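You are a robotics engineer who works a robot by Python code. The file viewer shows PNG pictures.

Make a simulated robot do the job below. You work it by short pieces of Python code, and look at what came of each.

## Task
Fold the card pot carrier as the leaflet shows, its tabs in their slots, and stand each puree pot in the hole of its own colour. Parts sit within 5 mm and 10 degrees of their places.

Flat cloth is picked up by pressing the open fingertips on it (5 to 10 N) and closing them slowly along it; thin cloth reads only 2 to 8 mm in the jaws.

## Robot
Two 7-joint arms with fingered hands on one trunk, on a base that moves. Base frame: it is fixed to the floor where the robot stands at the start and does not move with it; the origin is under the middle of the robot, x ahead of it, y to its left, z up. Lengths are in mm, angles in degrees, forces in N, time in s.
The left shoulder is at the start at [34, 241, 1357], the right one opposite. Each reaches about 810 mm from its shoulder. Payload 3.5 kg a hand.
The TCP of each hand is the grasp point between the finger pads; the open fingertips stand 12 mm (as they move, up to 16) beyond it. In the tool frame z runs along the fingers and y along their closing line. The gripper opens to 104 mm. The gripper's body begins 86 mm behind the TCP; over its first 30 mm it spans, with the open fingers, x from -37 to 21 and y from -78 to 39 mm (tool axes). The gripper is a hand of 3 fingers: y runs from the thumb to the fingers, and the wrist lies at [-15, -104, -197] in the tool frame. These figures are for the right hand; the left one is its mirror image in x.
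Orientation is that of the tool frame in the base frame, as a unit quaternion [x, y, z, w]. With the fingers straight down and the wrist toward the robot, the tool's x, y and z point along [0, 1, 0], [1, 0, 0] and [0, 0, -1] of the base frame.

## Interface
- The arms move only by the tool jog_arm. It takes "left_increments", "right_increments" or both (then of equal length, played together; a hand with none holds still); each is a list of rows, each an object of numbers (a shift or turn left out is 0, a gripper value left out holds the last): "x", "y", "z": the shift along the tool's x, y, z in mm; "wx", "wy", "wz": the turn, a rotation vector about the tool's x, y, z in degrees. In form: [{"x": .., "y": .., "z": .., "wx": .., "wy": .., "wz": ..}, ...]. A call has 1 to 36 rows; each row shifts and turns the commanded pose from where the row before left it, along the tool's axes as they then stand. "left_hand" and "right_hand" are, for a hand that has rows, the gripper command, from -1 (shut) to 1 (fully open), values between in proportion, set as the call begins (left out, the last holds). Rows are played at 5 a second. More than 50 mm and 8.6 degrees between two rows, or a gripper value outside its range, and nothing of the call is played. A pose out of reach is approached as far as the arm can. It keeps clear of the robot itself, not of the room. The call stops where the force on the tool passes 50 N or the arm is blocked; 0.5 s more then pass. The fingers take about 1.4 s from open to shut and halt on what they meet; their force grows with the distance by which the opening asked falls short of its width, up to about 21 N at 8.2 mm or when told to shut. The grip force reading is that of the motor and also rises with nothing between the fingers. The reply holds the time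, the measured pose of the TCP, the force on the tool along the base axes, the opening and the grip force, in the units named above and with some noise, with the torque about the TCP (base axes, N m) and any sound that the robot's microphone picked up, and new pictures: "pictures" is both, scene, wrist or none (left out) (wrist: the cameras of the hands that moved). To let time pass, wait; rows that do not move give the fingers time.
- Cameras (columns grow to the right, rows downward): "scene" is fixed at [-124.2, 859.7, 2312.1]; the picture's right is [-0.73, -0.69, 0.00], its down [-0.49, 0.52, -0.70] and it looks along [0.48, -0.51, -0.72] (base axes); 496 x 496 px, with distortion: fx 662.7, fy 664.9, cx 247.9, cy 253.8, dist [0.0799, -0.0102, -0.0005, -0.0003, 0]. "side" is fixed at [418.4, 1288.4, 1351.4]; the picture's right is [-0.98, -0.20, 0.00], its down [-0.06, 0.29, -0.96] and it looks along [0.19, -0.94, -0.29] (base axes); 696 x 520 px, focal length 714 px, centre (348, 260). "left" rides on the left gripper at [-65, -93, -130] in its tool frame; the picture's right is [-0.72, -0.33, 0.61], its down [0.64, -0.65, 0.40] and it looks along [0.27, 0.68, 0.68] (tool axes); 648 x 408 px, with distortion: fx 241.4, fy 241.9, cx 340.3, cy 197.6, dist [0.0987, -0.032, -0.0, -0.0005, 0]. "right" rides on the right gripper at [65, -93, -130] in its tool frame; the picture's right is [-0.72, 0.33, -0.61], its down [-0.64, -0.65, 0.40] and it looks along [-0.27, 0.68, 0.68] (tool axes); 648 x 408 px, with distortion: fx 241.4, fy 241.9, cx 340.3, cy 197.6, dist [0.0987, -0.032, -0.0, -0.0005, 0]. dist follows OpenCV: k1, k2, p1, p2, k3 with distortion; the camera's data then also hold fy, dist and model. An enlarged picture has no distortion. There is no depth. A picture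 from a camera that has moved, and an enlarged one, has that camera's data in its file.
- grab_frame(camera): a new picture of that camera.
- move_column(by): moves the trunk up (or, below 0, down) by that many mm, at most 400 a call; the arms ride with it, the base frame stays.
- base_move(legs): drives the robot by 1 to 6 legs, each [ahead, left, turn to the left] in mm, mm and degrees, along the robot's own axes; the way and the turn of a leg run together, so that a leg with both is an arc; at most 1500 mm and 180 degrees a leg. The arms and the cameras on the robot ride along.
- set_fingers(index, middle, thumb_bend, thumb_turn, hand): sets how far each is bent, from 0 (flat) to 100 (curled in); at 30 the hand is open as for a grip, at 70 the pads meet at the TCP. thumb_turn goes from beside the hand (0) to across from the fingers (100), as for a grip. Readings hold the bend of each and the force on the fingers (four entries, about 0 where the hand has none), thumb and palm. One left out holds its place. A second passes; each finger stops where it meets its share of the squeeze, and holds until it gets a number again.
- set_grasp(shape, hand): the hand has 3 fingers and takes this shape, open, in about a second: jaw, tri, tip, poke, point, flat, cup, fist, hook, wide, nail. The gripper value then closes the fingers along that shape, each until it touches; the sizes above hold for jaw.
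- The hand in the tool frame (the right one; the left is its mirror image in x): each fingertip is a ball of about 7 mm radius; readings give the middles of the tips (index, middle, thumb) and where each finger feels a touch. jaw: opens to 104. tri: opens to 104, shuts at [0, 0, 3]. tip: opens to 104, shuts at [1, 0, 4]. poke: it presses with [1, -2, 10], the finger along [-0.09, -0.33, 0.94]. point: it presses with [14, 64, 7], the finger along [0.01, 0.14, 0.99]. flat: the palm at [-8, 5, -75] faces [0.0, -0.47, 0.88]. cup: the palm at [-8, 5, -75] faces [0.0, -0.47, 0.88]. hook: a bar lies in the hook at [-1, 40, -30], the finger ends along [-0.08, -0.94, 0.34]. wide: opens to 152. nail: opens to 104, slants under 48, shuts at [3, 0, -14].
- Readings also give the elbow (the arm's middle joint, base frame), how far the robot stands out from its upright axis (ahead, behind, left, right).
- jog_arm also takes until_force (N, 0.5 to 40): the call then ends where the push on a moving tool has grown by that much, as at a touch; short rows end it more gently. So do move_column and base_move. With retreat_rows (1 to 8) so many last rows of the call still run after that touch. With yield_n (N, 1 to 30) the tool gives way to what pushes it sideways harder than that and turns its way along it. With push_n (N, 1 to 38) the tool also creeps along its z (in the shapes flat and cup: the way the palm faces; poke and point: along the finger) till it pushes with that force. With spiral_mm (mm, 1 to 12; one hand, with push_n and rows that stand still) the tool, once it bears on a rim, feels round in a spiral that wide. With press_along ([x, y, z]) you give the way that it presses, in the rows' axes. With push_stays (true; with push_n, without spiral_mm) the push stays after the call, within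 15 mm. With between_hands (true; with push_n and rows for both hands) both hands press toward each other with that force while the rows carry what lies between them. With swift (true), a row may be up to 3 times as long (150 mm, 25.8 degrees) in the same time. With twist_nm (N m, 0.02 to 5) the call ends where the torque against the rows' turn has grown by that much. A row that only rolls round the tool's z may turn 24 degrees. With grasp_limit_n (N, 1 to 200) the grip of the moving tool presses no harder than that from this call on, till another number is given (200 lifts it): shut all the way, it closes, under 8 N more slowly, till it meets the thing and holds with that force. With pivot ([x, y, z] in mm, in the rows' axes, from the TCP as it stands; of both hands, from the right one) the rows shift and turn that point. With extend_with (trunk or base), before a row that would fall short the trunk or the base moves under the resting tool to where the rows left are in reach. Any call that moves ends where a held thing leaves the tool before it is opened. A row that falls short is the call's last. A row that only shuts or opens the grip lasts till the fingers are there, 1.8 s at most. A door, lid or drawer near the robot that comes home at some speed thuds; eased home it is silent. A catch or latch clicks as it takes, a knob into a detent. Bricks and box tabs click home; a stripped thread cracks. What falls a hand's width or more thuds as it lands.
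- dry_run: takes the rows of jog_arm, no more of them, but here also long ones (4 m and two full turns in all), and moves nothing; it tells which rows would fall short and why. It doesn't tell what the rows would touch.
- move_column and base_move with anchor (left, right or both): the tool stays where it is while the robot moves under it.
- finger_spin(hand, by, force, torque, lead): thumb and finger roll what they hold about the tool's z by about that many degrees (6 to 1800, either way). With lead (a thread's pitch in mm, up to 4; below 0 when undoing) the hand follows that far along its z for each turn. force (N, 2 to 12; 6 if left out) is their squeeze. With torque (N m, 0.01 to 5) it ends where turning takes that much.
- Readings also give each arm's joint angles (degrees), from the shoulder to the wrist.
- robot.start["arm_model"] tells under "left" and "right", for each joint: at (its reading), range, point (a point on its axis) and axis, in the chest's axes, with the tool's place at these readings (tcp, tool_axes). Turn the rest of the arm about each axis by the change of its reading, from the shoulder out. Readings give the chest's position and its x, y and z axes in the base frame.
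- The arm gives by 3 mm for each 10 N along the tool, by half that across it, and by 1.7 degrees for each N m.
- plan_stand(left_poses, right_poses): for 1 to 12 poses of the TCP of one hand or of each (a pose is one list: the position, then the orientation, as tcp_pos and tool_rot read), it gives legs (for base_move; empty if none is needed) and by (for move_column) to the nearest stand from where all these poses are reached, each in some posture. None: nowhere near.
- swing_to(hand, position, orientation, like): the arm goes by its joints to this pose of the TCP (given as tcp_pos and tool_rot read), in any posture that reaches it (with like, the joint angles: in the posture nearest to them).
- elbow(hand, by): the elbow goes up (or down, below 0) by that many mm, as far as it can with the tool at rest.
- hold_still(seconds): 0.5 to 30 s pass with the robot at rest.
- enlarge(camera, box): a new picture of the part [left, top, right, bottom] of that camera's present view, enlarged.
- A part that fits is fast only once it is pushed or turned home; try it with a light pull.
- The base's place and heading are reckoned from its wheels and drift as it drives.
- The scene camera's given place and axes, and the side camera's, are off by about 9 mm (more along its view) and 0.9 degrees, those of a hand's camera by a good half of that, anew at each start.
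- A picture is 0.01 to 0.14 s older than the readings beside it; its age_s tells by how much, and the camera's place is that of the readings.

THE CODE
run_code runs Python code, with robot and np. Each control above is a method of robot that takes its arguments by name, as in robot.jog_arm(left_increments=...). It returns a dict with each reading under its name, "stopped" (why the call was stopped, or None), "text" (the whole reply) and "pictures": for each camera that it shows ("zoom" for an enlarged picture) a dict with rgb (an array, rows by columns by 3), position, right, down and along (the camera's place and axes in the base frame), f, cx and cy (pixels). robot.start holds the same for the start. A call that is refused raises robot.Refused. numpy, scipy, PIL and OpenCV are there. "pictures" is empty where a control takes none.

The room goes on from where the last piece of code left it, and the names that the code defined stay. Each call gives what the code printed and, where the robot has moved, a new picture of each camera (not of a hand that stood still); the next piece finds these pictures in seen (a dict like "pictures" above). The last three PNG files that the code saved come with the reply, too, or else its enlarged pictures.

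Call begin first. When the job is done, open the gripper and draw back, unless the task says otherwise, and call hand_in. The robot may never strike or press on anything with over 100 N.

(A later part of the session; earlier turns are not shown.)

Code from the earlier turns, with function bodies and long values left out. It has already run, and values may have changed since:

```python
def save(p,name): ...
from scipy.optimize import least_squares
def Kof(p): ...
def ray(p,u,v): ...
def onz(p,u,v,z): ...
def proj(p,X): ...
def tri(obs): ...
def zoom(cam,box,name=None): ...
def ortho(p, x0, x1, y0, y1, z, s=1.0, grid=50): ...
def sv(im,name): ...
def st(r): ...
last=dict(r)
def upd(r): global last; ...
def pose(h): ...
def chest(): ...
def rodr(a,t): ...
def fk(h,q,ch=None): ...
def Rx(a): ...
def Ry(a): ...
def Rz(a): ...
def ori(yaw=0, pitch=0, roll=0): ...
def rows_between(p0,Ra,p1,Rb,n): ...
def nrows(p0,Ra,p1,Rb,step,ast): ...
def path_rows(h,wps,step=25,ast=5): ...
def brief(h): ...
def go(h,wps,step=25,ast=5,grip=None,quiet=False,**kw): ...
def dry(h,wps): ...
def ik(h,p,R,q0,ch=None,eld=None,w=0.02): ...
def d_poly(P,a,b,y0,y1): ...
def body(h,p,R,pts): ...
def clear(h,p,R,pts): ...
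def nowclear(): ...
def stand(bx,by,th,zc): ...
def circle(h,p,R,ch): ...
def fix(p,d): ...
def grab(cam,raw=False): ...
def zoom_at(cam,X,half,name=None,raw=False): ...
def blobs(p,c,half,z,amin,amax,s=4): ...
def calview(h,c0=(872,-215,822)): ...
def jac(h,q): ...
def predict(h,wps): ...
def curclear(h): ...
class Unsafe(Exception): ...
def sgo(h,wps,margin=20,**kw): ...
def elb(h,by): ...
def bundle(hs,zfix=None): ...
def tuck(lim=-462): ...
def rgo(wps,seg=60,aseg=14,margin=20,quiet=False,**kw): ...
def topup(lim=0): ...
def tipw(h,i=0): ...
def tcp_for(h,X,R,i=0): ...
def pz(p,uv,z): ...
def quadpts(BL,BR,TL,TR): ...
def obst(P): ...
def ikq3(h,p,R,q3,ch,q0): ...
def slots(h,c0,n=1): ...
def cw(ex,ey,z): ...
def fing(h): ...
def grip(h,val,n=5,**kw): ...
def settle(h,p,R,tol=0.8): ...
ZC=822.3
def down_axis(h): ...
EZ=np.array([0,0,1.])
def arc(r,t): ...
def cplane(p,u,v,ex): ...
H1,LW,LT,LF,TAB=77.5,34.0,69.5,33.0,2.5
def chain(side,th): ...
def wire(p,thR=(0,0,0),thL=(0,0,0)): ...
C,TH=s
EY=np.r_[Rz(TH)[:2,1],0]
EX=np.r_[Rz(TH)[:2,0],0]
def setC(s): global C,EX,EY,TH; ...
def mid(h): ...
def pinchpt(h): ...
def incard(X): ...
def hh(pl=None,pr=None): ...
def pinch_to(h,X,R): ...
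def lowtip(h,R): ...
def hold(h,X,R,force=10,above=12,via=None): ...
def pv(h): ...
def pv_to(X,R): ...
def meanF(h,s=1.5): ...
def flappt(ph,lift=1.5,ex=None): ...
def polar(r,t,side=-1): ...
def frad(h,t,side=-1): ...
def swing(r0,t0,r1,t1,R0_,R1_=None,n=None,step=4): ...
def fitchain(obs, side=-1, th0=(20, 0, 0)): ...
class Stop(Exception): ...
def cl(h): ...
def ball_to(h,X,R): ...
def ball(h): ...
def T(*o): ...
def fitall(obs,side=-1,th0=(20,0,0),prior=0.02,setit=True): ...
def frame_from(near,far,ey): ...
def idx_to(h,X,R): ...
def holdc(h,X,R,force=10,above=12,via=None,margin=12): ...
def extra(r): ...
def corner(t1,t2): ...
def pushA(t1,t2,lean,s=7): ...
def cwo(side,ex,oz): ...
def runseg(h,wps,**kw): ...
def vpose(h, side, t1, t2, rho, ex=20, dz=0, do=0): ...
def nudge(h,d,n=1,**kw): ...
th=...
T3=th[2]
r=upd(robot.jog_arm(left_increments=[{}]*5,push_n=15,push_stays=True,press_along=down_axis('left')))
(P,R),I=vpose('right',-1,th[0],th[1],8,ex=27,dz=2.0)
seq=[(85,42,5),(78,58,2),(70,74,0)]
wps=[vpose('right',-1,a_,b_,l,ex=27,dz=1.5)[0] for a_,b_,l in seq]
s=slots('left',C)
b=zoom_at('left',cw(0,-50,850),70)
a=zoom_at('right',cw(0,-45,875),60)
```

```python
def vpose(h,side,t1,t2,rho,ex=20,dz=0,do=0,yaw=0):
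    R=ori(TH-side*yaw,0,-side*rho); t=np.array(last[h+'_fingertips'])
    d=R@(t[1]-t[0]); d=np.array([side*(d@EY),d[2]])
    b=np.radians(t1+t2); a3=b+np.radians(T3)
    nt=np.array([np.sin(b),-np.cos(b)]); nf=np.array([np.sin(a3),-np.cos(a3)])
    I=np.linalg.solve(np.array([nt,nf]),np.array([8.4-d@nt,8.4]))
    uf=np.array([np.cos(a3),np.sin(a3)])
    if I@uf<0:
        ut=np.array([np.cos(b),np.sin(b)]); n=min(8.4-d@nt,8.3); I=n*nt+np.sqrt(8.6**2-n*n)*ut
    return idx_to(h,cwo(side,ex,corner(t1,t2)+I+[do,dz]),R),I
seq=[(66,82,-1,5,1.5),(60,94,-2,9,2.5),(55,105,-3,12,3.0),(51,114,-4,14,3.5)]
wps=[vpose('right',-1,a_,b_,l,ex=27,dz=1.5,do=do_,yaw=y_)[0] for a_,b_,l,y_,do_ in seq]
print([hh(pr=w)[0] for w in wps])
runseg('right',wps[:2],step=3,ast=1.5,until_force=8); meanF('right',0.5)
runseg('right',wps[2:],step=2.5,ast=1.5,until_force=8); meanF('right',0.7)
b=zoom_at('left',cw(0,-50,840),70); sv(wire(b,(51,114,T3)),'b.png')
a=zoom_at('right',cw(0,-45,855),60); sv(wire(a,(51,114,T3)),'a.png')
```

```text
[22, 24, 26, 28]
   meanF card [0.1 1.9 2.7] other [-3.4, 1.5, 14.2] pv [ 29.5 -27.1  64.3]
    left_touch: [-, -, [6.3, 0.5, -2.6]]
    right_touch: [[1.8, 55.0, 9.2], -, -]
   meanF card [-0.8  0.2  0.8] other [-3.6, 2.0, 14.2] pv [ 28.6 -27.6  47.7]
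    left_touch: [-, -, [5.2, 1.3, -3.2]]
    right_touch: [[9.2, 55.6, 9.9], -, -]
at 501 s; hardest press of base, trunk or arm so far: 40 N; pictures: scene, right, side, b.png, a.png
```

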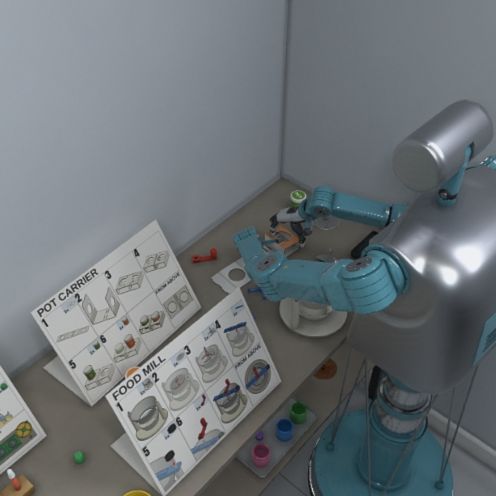

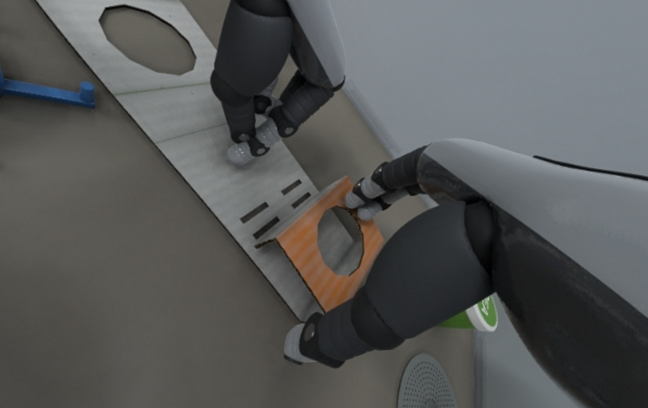

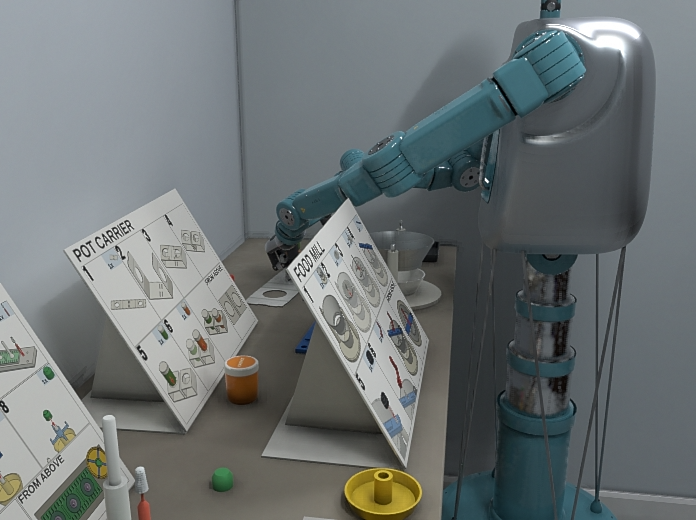

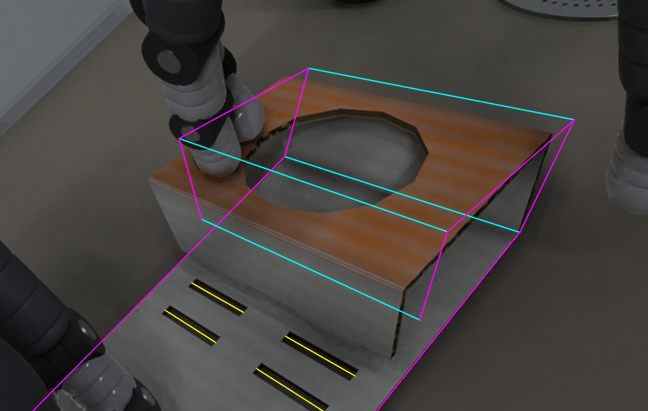

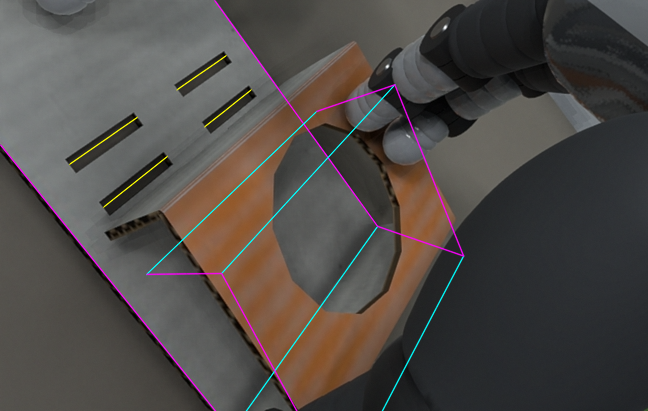

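```python
s=slots('left',C); print(s,slots('right',C))
if s: setC(s)
th=fitchain([(b,551,134,1,-1),(b,404,290,2,-1),(b,151,180,2,1),(b,394,357,3,-1),(b,182,249,3,1),(a,162,213,2,-1),(a,354,43,2,1),(a,108,237,3,-1),(a,455,217,1,1)],th0=(78,95,96))
print(chain(-1,th),incard(tipw('right',0)),incard(tipw('right',1)))
sv(wire(b,th),'b.png'); a=zoom_at('right',cw(-25,-10,830),32); sv(wire(a,th),'a.png')
```

```text
slots fail [(np.float64(869.8341607852805), np.float64(-299.4793352701998), 176.875), (np.float64(865.8801568447036), np.float64(-256.1465655811909), 119.375), (np.float64(864.6348755544465), np.float64(-270.79807565099), 122.6875), (np.float64(821.712309160903), np.float64(-252.56960871143414), 122.4375), (np.float64(820.4674151224065), np.float64(-267.22033395465695), 127.25)]
(array([ 843.3, -261.3]), np.float64(-4.799899619026608)) None
angles [80.6 93.7 95.9] rms 0.4
[[-77.5   0. ]
 [-83.1  33.5]
 [-13.9  40.5]
 [-14.    7.5]] [ 25.9 -28.7  47.6] [ 29.7 -44.9  48.7]
at 501 s; hardest press of base, trunk or arm so far: 40 N; pictures: b.png, a.png
```

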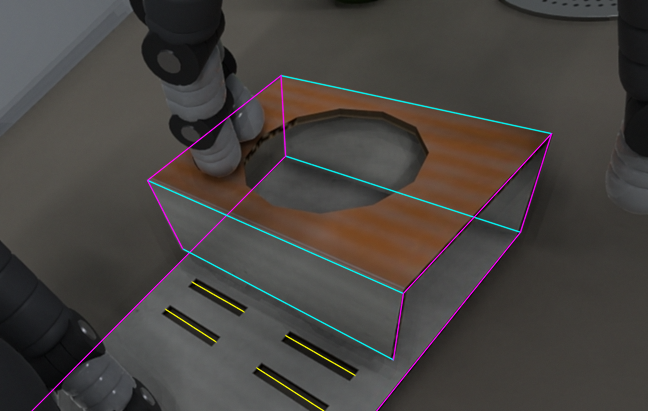

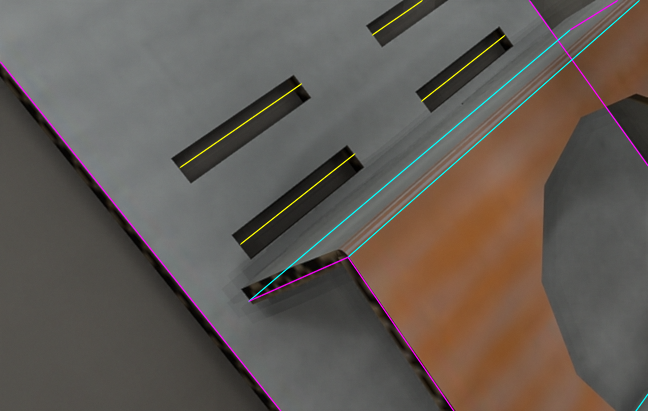

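```python
setC(((843.3,-261.3),-4.8)); T3=96
nudge('right',EY*10+EX*3-EZ*1.0,6); meanF('right',0.7)
b=zoom_at('left',cw(-10,-20,835),48); sv(wire(b,(93,83,T3)),'b.png')
a=zoom_at('right',cw(-25,-10,830),32); sv(wire(a,(93,83,T3)),'a.png')
```

```text
meanF card [ 0.4  0.1 -0.4] other [-3.6, 0.5, 13.3] pv [ 32.2 -17.9  46.3]
    left_touch: [-, -, [6.3, 1.3, -2.6]]
at 503 s; hardest press of base, trunk or arm so far: 40 N; pictures: scene, right, side, b.png, a.png
```

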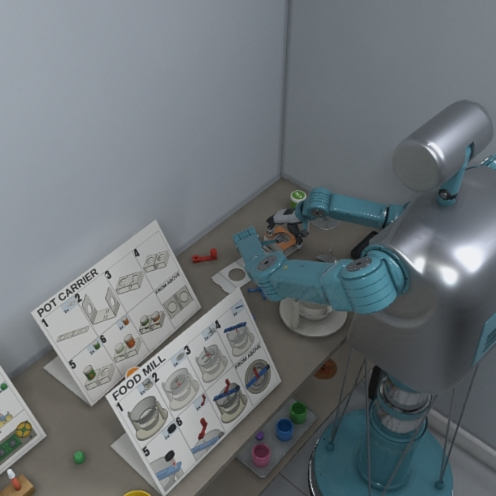

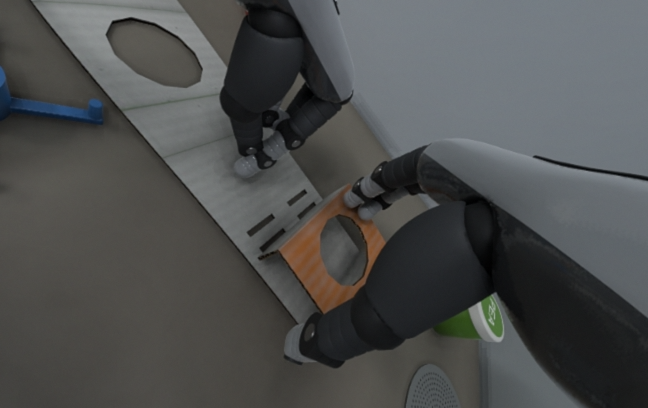

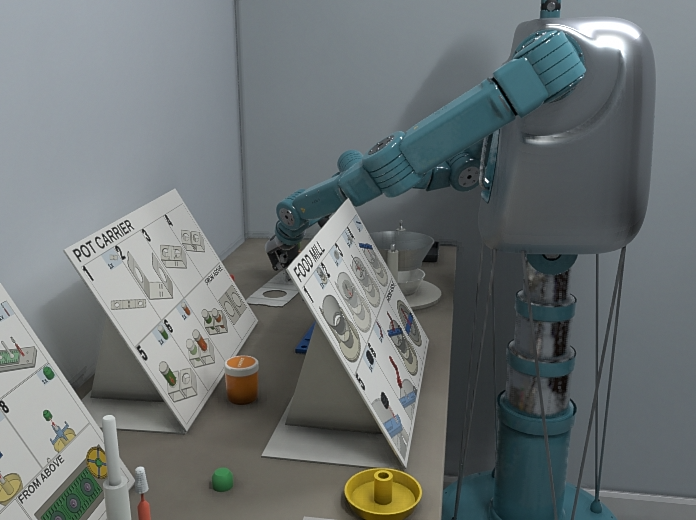

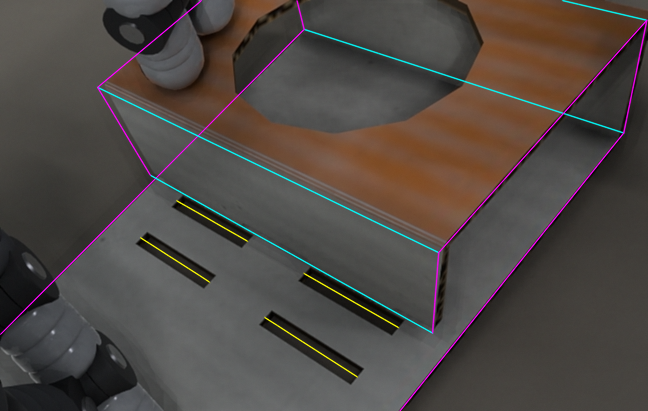

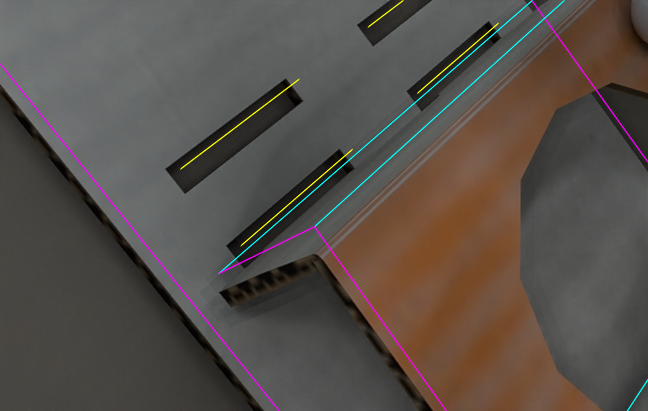

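```python
nudge('right',EY*4.5-EZ*1.5,4); meanF('right',0.7)
b=zoom_at('left',cw(-15,-10,828),36); sv(wire(b,(96,81.5,T3)),'b.png'); save(b,'c.png')
a=zoom_at('right',cw(-25,-8,828),30); save(a,'a.png')
```

```text
meanF card [ 0.6 -1.4  0.9] other [-2.7, 1.6, 13.5] pv [ 32.1 -12.1  44.2]
    left_touch: [-, -, [6.3, 0.9, -2.3]]
at 505 s; hardest press of base, trunk or arm so far: 40 N; pictures: scene, right, side, b.png, c.png, a.png
```

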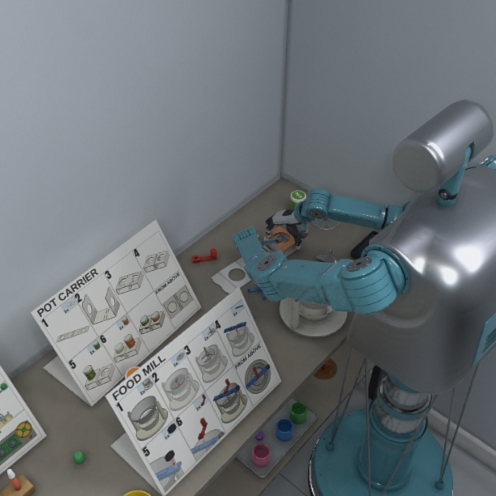

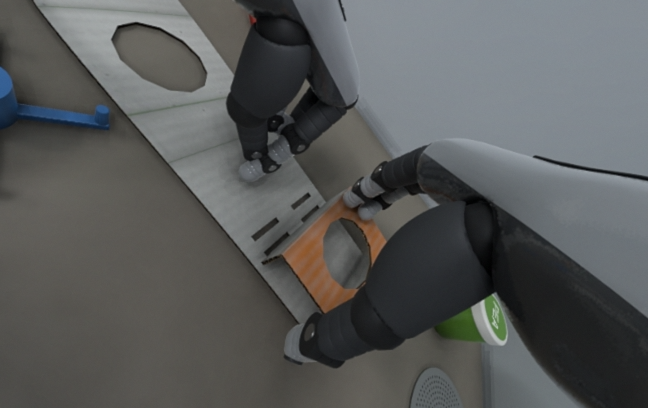

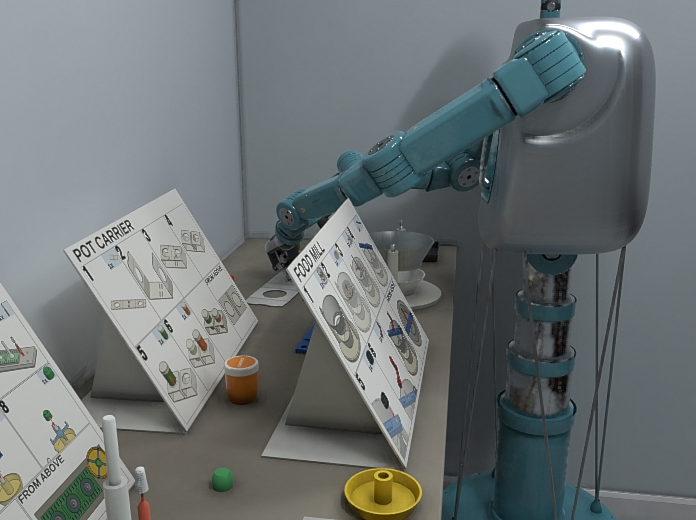

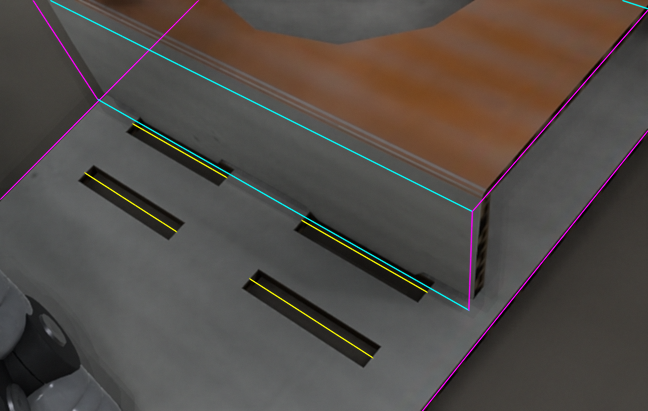

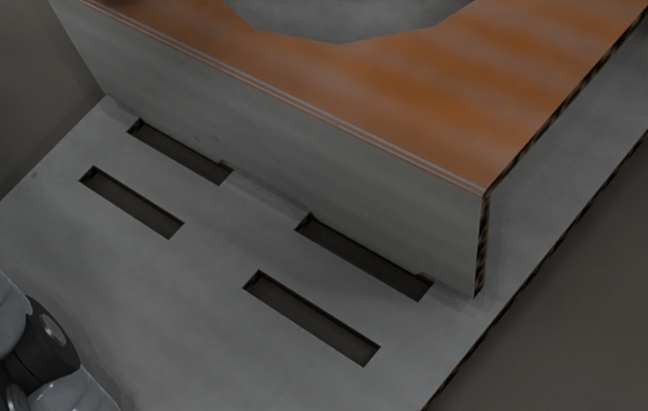

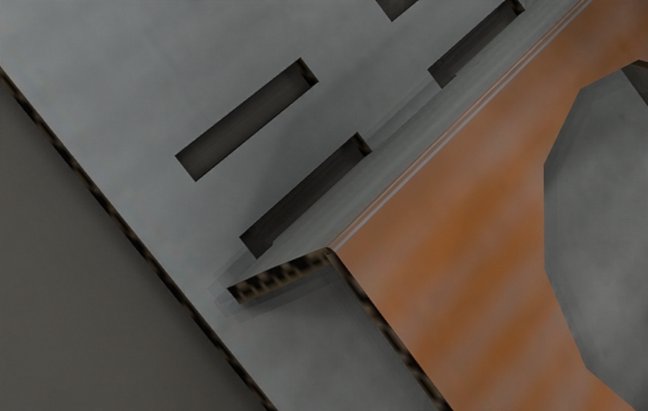

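```python
R=ori(TH+6,0,14)
X=tipw('right',0)
runseg('right',[idx_to('right',X+EZ*22-EY*6,pose('right')[1])],step=6)
b=zoom_at('left',cw(-15,-10,828),36); save(b,'a.png')
runseg('right',[idx_to('right',cw(10,-95,ZC+62),R)],step=12)
runseg('right',[idx_to('right',cw(8,-94,ZC+29),R)],step=8)
b=zoom_at('left',cw(0,-40,835),62); sv(wire(b,(90,86,T3)),'b.png')
```

```text
at 511 s; hardest press of base, trunk or arm so far: 40 N; pictures: scene, right, side, a.png, b.png
```

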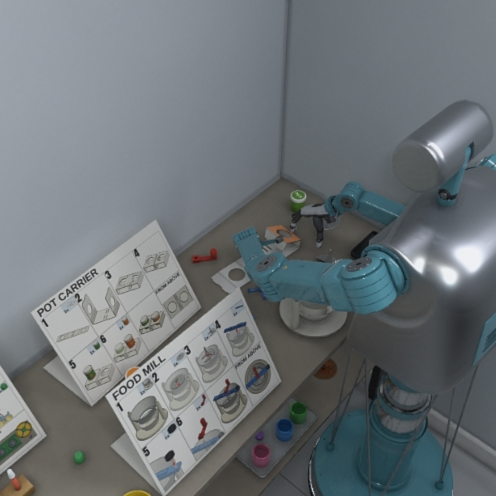

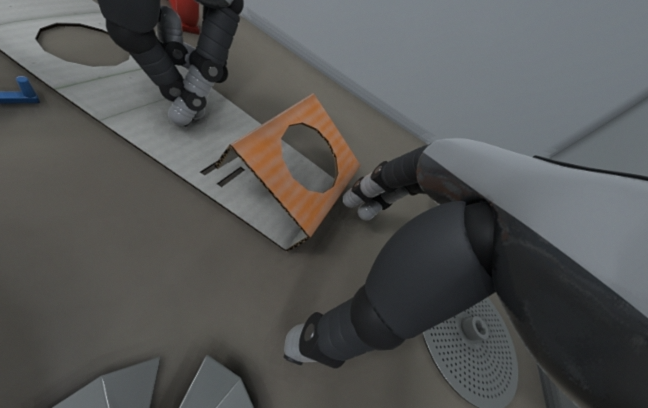

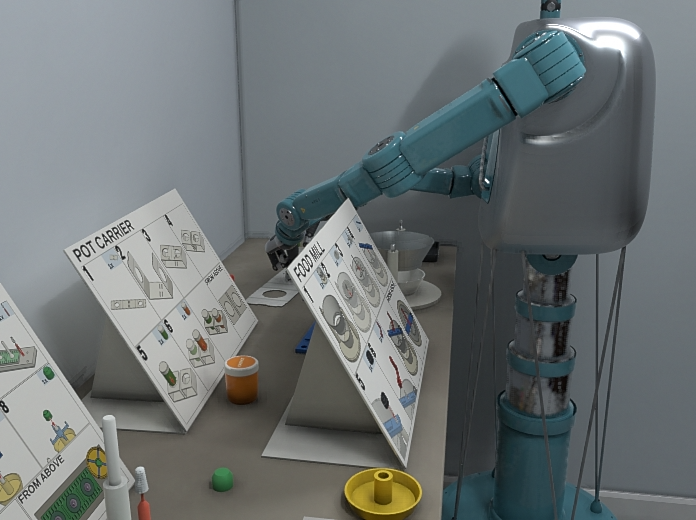

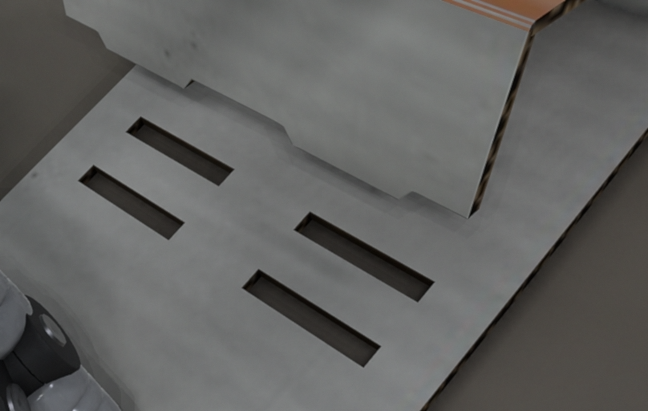

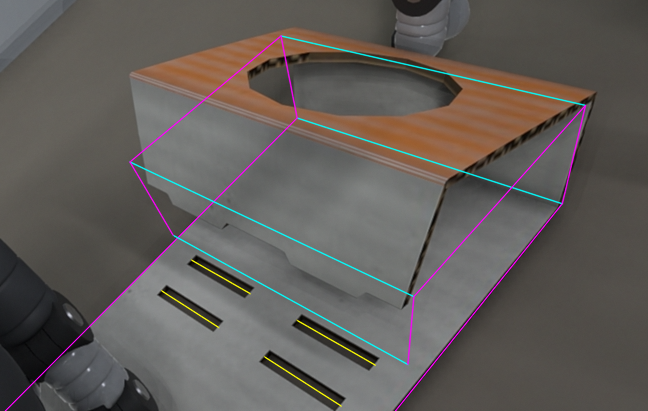

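```python
th=fitchain([(b,595,94,1,-1),(b,445,183,2,-1),(b,132,75,2,1),(b,404,307,3,-1),(b,149,184,3,1),(b,294,29,1,1)],th0=(81,75,96)); T3=th[2]
def tabtip(t1,t2,t3=None):
    t3=T3 if t3 is None else t3; a3=np.radians(t1+t2+t3); return corner(t1,t2)+[0,1]+(LF+TAB)*np.array([np.cos(a3),np.sin(a3)])
def solve_tab(o,z): return least_squares(lambda x:tabtip(*x)-[o,z],[92,85]).x
def topball(t1,t2,d):
    b_=np.radians(t1+t2); t=np.radians(t1)
    return np.array([H1+LW*np.cos(t),LW*np.sin(t)-0.3])+d*np.array([np.cos(b_),np.sin(b_)])+8.3*np.array([np.sin(b_),-np.cos(b_)])
tA=solve_tab(5.5,4.0); tB=solve_tab(7.0,0); print(tabtip(*th[:2]),tA,tB)
R=ori(TH+8,0,9)
def mid_to(h,X,R): return (tcp_for(h,X,R,1),R)
d0=20
def dd(t): return d0-7.5*np.radians(t[0]+t[1]-th[0]-th[1])
p0=topball(th[0],th[1],d0); print(p0,topball(*tA,dd(tA)))
runseg('right',[idx_to('right',cw(12,-96,ZC+62),R),mid_to('right',cwo(-1,32,p0+[0,14]),R)],step=12)
tm=(th[:2]+tA)/2
runseg('right',[mid_to('right',cwo(-1,32,p0),R),mid_to('right',cwo(-1,32,topball(*tm,dd(tm))),R)],step=2.5)
runseg('right',[mid_to('right',cwo(-1,32,topball(*tA,dd(tA))+[0,0.7]),R)],step=1.5)
PV=np.array(last['right_fingertips'][1]); meanF('right',0.7)
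b=zoom_at('left',cw(0,-40,835),62); sv(wire(b,(*tA,T3)),'b.png')
c=zoom_at('left',cw(-15,-10,828),36); sv(wire(c,(*tA,T3)),'c.png')
```

```text
angles [80.1 76.4 95.7] rms 0.42
[ 8.8 27.4] [95.7 79.6] [96.3 82.3]
[68.3 48.8] [57.3 43.2]
   meanF card [-0.2 -0.8  1.7] other [-1.5, 0.1, 15.3] pv [ 30.8 -58.3  43.3]
    left_touch: [-, -, [7.5, 2.0, -1.8]]
    right_touch: [-, [-15.1, 53.3, 11.5], -]
at 520 s; hardest press of base, trunk or arm so far: 40 N; pictures: scene, right, side, b.png, c.png
```

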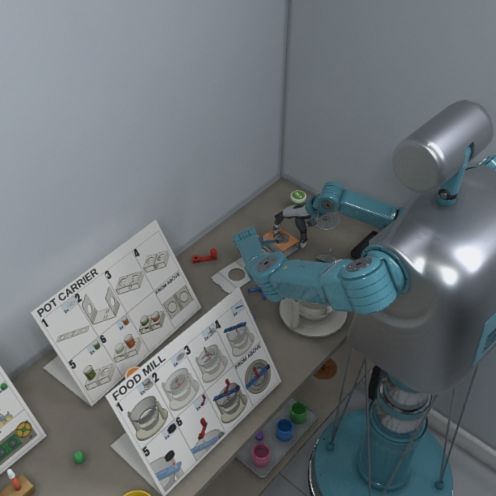

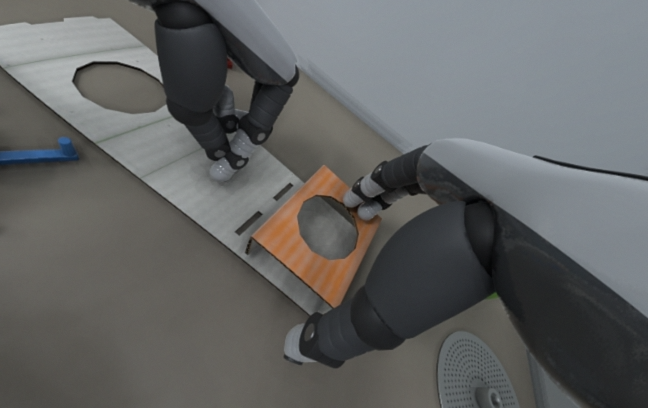

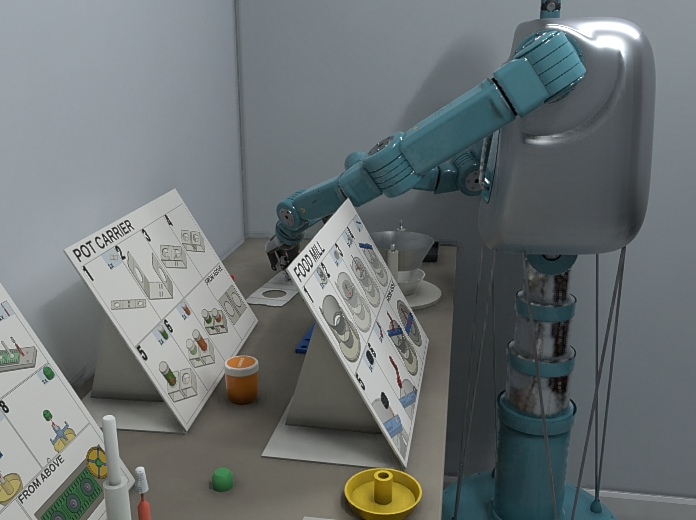

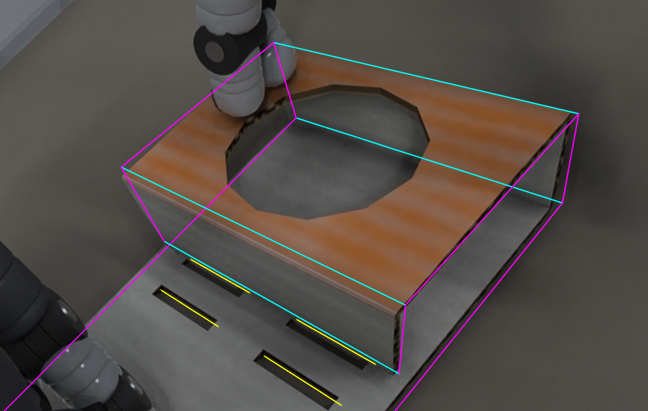

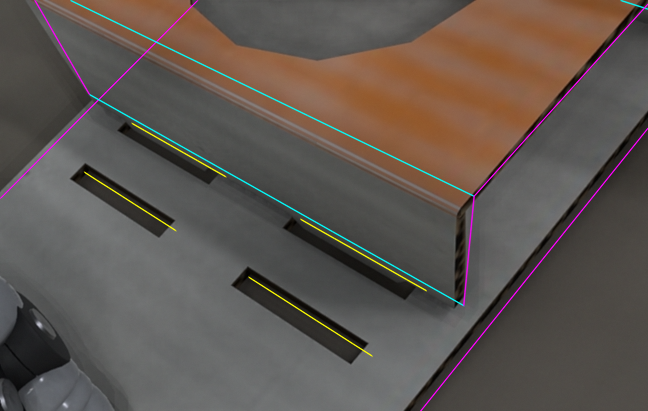

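```python
def from_slots(p,far_uv,near_uv,ey):
    A=np.mean([onz(p,u,v,ZC) for u,v in far_uv],0); B=np.mean([onz(p,u,v,ZC) for u,v in near_uv],0); frame_from(B,A,ey)
from_slots(c,[(71,179),(84,165),(175,222),(161,237)],[(232,286),(248,268),(367,344),(351,363)],7.35)
print('flap end near: outer,inner',cplane(c,455,306,-43.3),cplane(c,463,298,-43.3),'h3 near',cplane(c,461,211,-46.25))
a=zoom_at('right',cw(-25,-8,828),30); save(a,'a.png')
```

```text
C [ 844.7 -260.6] TH -5.0 width 43.7 z 0.0 0.0
flap end near: outer,inner [-6.2  5.2] [-8.2  4.7] h3 near [-4.9 36. ]
at 520 s; hardest press of base, trunk or arm so far: 40 N; pictures: a.png
```

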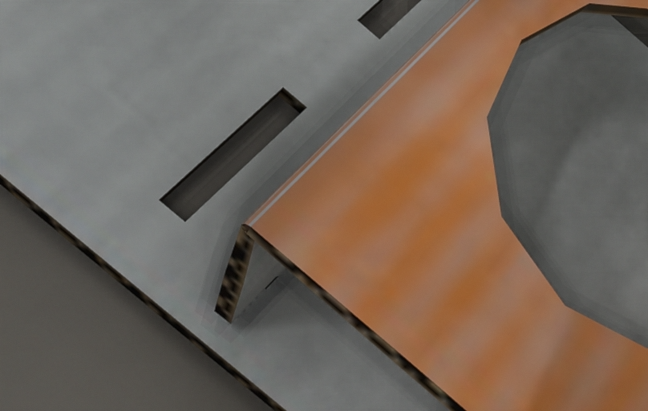

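```python
r=nudge('right',EY*1.5-EZ*3.0,5,until_force=6); meanF('right',0.7)
c=zoom_at('left',cw(-15,-10,828),36,'c.png'); a=zoom_at('right',cw(-25,-8,828),30,'a.png')
```

```text
meanF card [-0.1  0.1  5.6] other [-4.0, 2.6, 16.3] pv [ 31.7 -57.   44.4]
    left_touch: [-, -, [5.9, 2.1, -3.8]]
    right_touch: [-, [-14.4, 53.1, 11.9], -]
at 522 s; hardest press of base, trunk or arm so far: 40 N; pictures: scene, side, c.png, a.png
```

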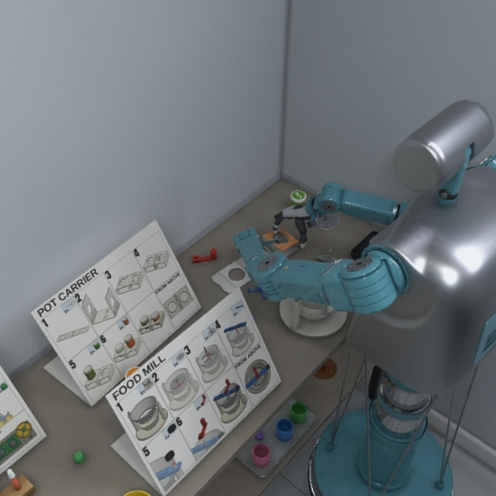

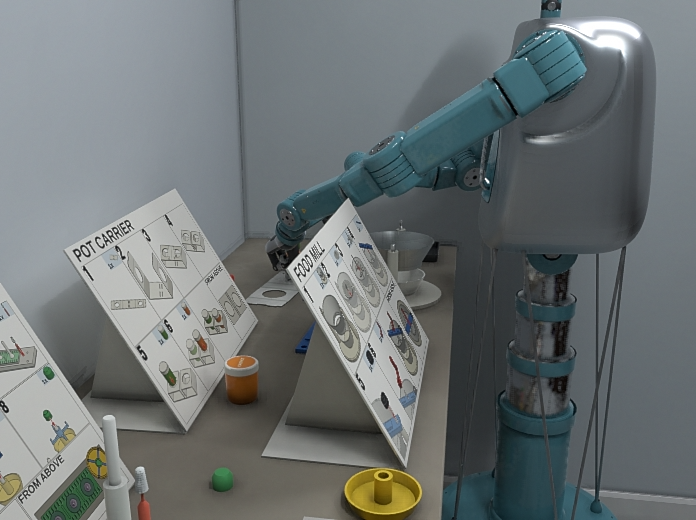

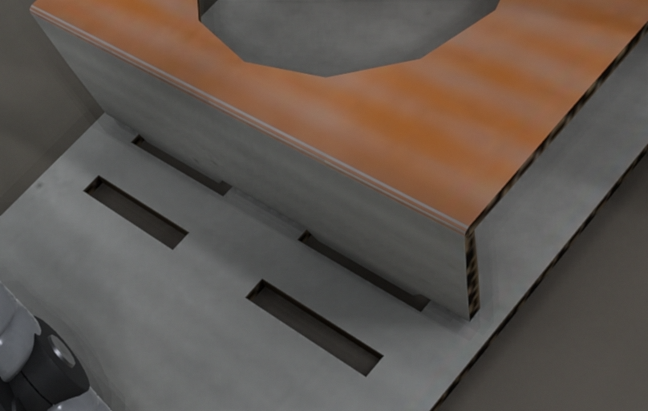

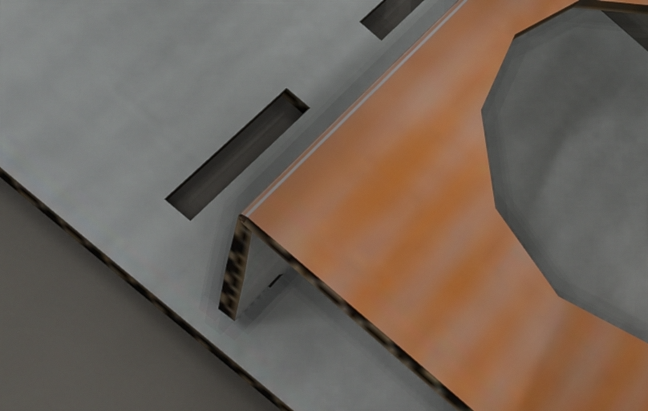

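```python
meanF('right',0.6)
print(last['text'])
a=zoom_at('left',cw(0,-7,ZC+10),55,'a.png')
b=zoom_at('side',cw(0,-20,ZC+10),110,'b.png')
c=zoom_at('right',cw(0,-40,ZC+20),70,'c.png')
```

```text
   meanF card [-0.9 -0.7  6.7] other [-2.2, 2.0, 13.7] pv [ 31.8 -57.   44.5]
    left_touch: [-, -, [5.7, 2.0, -4.8]]
    right_touch: [-, [-14.9, 52.8, 11.6], -]
time_s: 522.7
left_tcp_pos: [845.5, -214.3, 832.0]
left_tool_rot: [0.843, 0.513, -0.15, 0.069]
left_force: [-2.2, 2.0, 13.7]
left_mean force: [-3.02, 2.23, 14.08]
left_still pressing with: 15
left_wrist_torque: [0.13, -0.1, -0.01]
left_width: 0.0
left_finger_force: 15.0
left_shape: tip
left_bend: [75.0, 100.0, 76.0, 100.0]
left_finger forces: [0.0, 0.1, 0.0, 0.1, 26.7, 0.0]
left_fingertips: [[-4.3, -10.8, -2.1], [9.1, -2.5, -58.1], [4.2, 4.8, -2.5]]
left_touch: [-, -, [5.7, 2.0, -4.8]]
left_joint angles: [58.2, 5.0, -78.6, 37.1, 81.4, -30.7, 1.4]
left_elbow: [578.0, 30.6, 1140.6]
right_tcp_pos: [819.1, -312.5, 871.3]
right_tool_rot: [0.686, 0.723, 0.058, -0.055]
right_force: [-1.0, -0.6, 6.7]
right_mean force: [-0.06, -0.18, 6.33]
right_wrist_torque: [-0.07, -0.32, -0.03]
right_width: 87.4
right_finger_force: 0.0
right_shape: jaw
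right_bend: [36.0, 36.0, 37.0, 98.0]
right_finger forces: [0.1, 6.4, 0.0, 0.0, 0.1, 0.0]
right_fingertips: [[5.8, 52.0, 4.2], [-10.3, 52.0, 3.9], [0.2, -52.5, 3.4]]
right_touch: [-, [-14.9, 52.8, 11.6], -]
right_joint angles: [30.1, 11.8, -34.9, 81.3, 13.3, -60.6, 32.1]
right_elbow: [464.5, -489.6, 1050.9]
trunk travel left (down, up): [-403.0, 351.0]
robot x, y, heading: [281.8, -197.8, -2.0]
stands out: [627.0, 240.0, 310.0, 358.0]
chest position: [298.3, -201.0, 1308.8]
chest axes: [[0.9978, -0.0323, -0.0581], [0.0324, 0.9995, -0.0001], [0.058, -0.0017, 0.9983]]
hardest press of base, trunk or arm so far: 40 N
stops so far: 1
at 523 s; hardest press of base, trunk or arm so far: 40 N; pictures: scene, side, a.png, b.png, c.png
```

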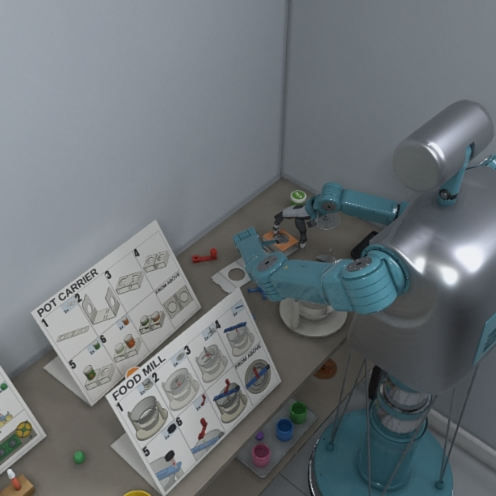

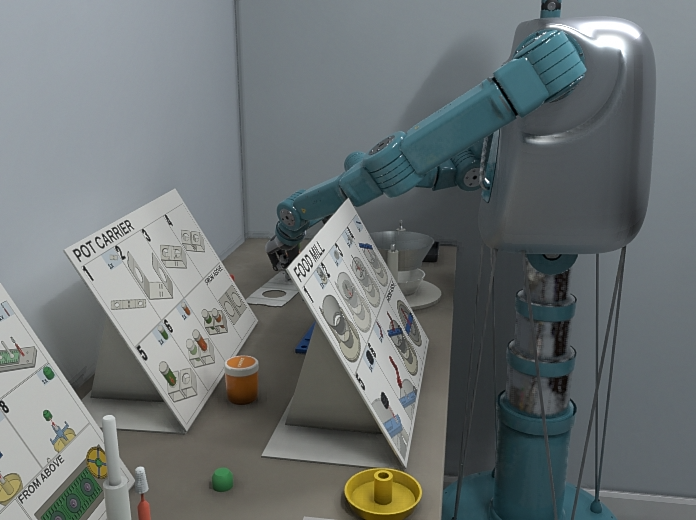

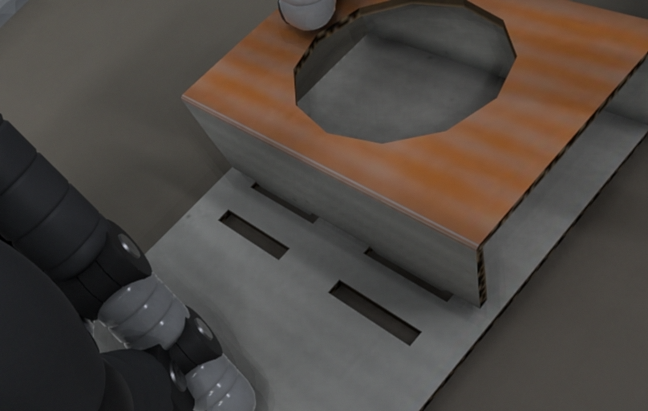

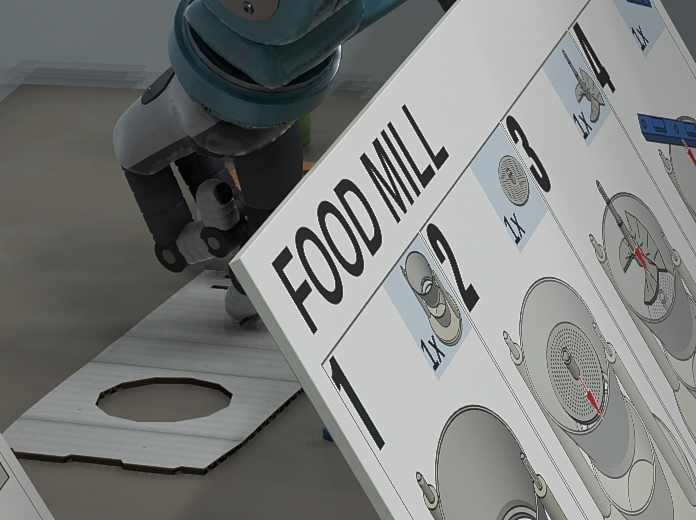

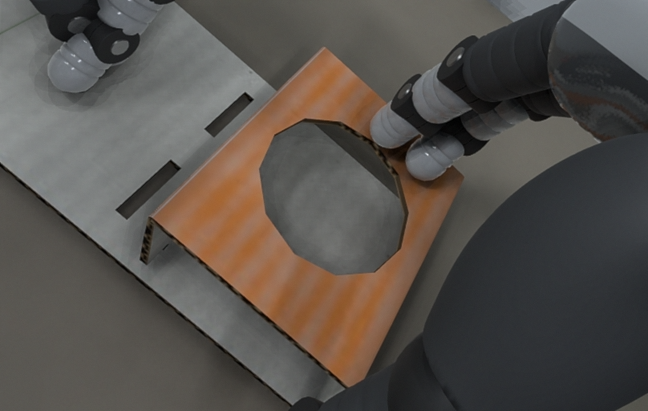

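```python
print(C,TH,H1,LW,LT,LF,TAB,T3)
obs=[(a,478,247,2,-1),(a,183,96,2,1),(a,484,305,3,-1),(a,236,167,3,1),(c,325,47,2,1),(c,152,217,2,-1),(c,464,174,1,1),(c,349,387,1,-1),(c,145,262,3,-1)]
th=fitchain(obs,-1,(95,85,95)); print(chain(-1,th))
sv(wire(a,th),'a.png'); sv(wire(c,th),'c.png')
print(hh())
z=zoom_at('left',cw(-25,-7,ZC+5),22,'b.png')
```

```text
[ 844.7 -260.6] -4.9757694498371565 77.5 34.0 69.5 33.0 2.5 95.73516644065324
angles [97.3 83.4 96.8] rms 0.51
[[-77.5   0. ]
 [-73.2  33.7]
 [ -3.7  32.9]
 [ -8.    0.2]]
(47, (np.int64(5), np.int64(5)))
at 523 s; hardest press of base, trunk or arm so far: 40 N; pictures: a.png, c.png, b.png
```

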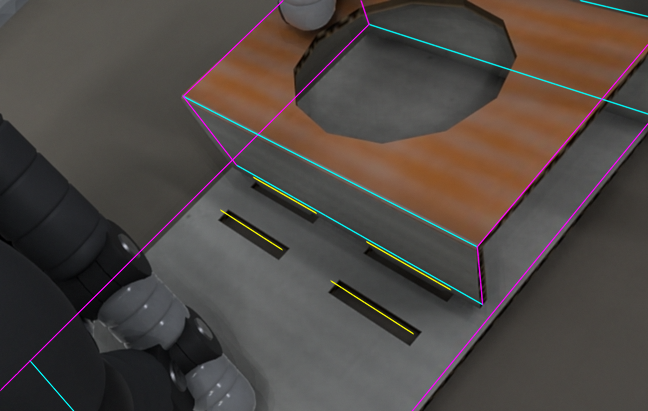

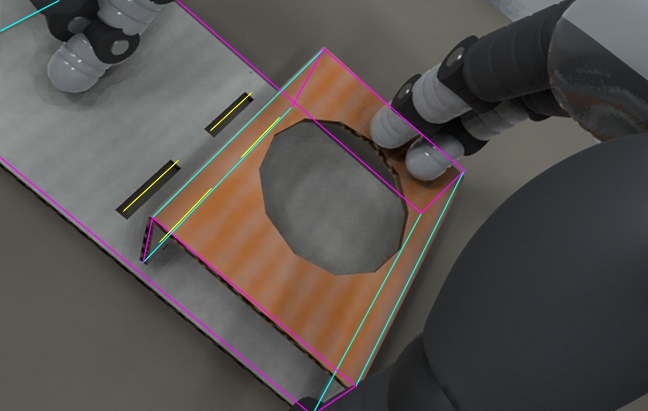

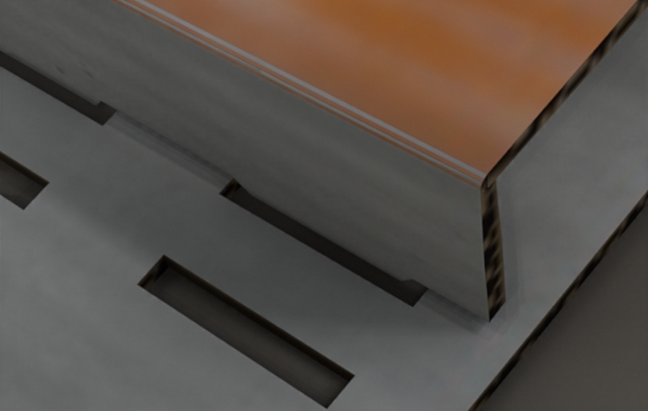

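```python
def snd(r):
    return [l for l in r['text'].split('\n') if 'sound' in l.lower() or 'click' in l.lower() or 'heard' in l.lower()]
for i in range(8):
    r=nudge('right',[0,0,-0.7],1); s=snd(r)
    r2=upd(robot.hold_still(seconds=0.5)); s+=snd(r2)
    F=np.array(r2['right_mean force']); print(i,np.round([F@EX,F@EY,F[2]],1),incard(pv('right')),r2['right_finger forces'],s)
    if s or F[2]>14: break
z=zoom_at('left',cw(-25,-7,ZC+5),22,'b.png')
a=zoom_at('left',cw(0,-7,ZC+10),55,'a.png')
```

```text
0 [-0.9  0.1  7.2] [ 30.  -56.1  44.3] [0.0, 6.8, 0.1, 0.1, 0.1, 0.0] []
1 [-1.2 -0.4  8.5] [ 30.  -55.8  44.6] [0.0, 8.1, 0.0, 0.0, 0.0, 0.0] []
2 [-0.8  0.1  8.4] [ 30.  -55.8  44.6] [0.1, 8.1, 0.0, 0.1, 0.0, 0.0] []
3 [-1.7 -0.1  9.6] [ 30.9 -55.9  43.1] [0.0, 9.3, 0.0, 0.1, 0.1, 0.0] []
4 [-1.9  1.1 10.4] [ 30.2 -55.6  44. ] [0.0, 10.5, 0.0, 0.0, 0.0, 0.0] []
5 [-2.7  1.7 11.2] [ 29.5 -54.3  43. ] [0.0, 11.0, 0.0, 0.0, 0.0, 0.0] []
6 [-3.   1.3 12.6] [ 30.  -54.9  44.4] [0.1, 11.6, 0.0, 0.0, 0.0, 0.0] []
7 [-3.3  0.8 13.6] [ 31.  -53.9  44. ] [0.0, 13.2, 0.1, 0.0, 0.1, 0.1] []
at 530 s; hardest press of base, trunk or arm so far: 40 N; pictures: scene, side, b.png, a.png
```

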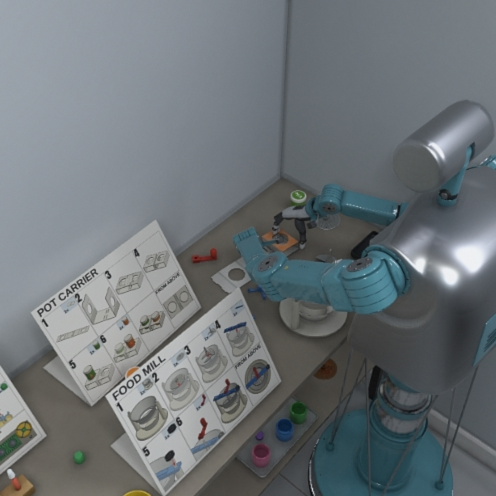

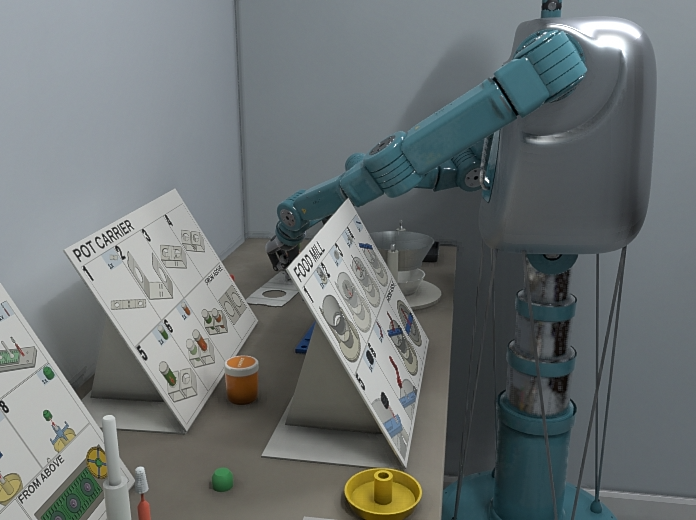

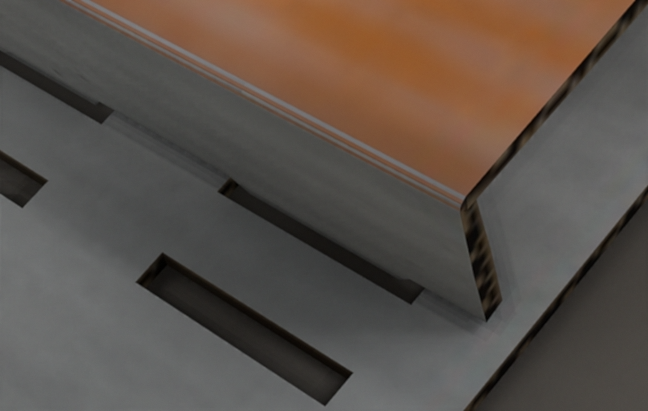

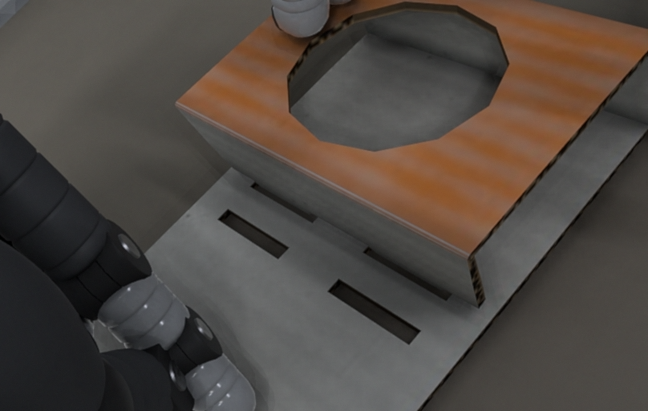

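```python
print([k for k in robot.start.keys()])
for i in range(7):
    r=nudge('right',-1.3*EY+np.array([0,0,0.45]),1); s=snd(r)
    r2=upd(robot.hold_still(seconds=0.5)); s+=snd(r2)
    F=np.array(r2['right_mean force']); print(i,np.round([F@EX,F@EY,F[2]],1),incard(pv('right')),r2['right_finger forces'],s)
    if s or F[2]>18: break
z=zoom_at('left',cw(-25,-7,ZC+5),22,'b.png')
a=zoom_at('left',cw(0,-7,ZC+10),55); sv(wire(a,(90,90,90)),'a.png')
```

```text
['stopped', 'text', 'time_s', 'left_tcp_pos', 'left_tool_rot', 'left_force', 'left_wrist_torque', 'left_width', 'left_finger_force', 'left_shape', 'left_bend', 'left_finger forces', 'left_fingertips', 'left_joint angles', 'left_elbow', 'right_tcp_pos', 'right_tool_rot', 'right_force', 'right_wrist_torque', 'right_width', 'right_finger_force', 'right_shape', 'right_bend', 'right_finger forces', 'right_fingertips', 'right_joint angles', 'right_elbow', 'trunk travel left (down, up)', 'robot x, y, heading', 'stands out', 'chest position', 'chest axes', 'pictures', 'arm_model']
0 [-3.5  1.5 12.2] [ 31.3 -55.3  43.6] [0.0, 12.7, 0.1, 0.1, 0.0, 0.1] []
1 [-4.1  0.9 13.1] [ 29.9 -56.6  45.3] [0.1, 12.3, 0.0, 0.0, 0.0, 0.0] []
2 [-4.   1.1 12.4] [ 31.  -59.1  43.5] [0.0, 12.4, 0.0, 0.0, 0.1, 0.0] []
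3 [-3.9  0.7 11.9] [ 29.9 -60.6  44. ] [0.0, 12.0, 0.1, 0.0, 0.1, 0.1] []
4 [-3.4 -0.1 11.2] [ 30.2 -62.2  44.9] [0.0, 11.3, 0.0, 0.0, 0.0, 0.1] []
5 [-3.2  0.2 11.1] [ 29.6 -63.3  43.2] [0.1, 11.2, 0.0, 0.0, 0.1, 0.1] []
6 [-3.4  0.3 11. ] [ 29.6 -65.8  43.4] [0.0, 10.6, 0.0, 0.1, 0.1, 0.1] []
at 537 s; hardest press of base, trunk or arm so far: 40 N; pictures: scene, right, side, b.png, a.png
```

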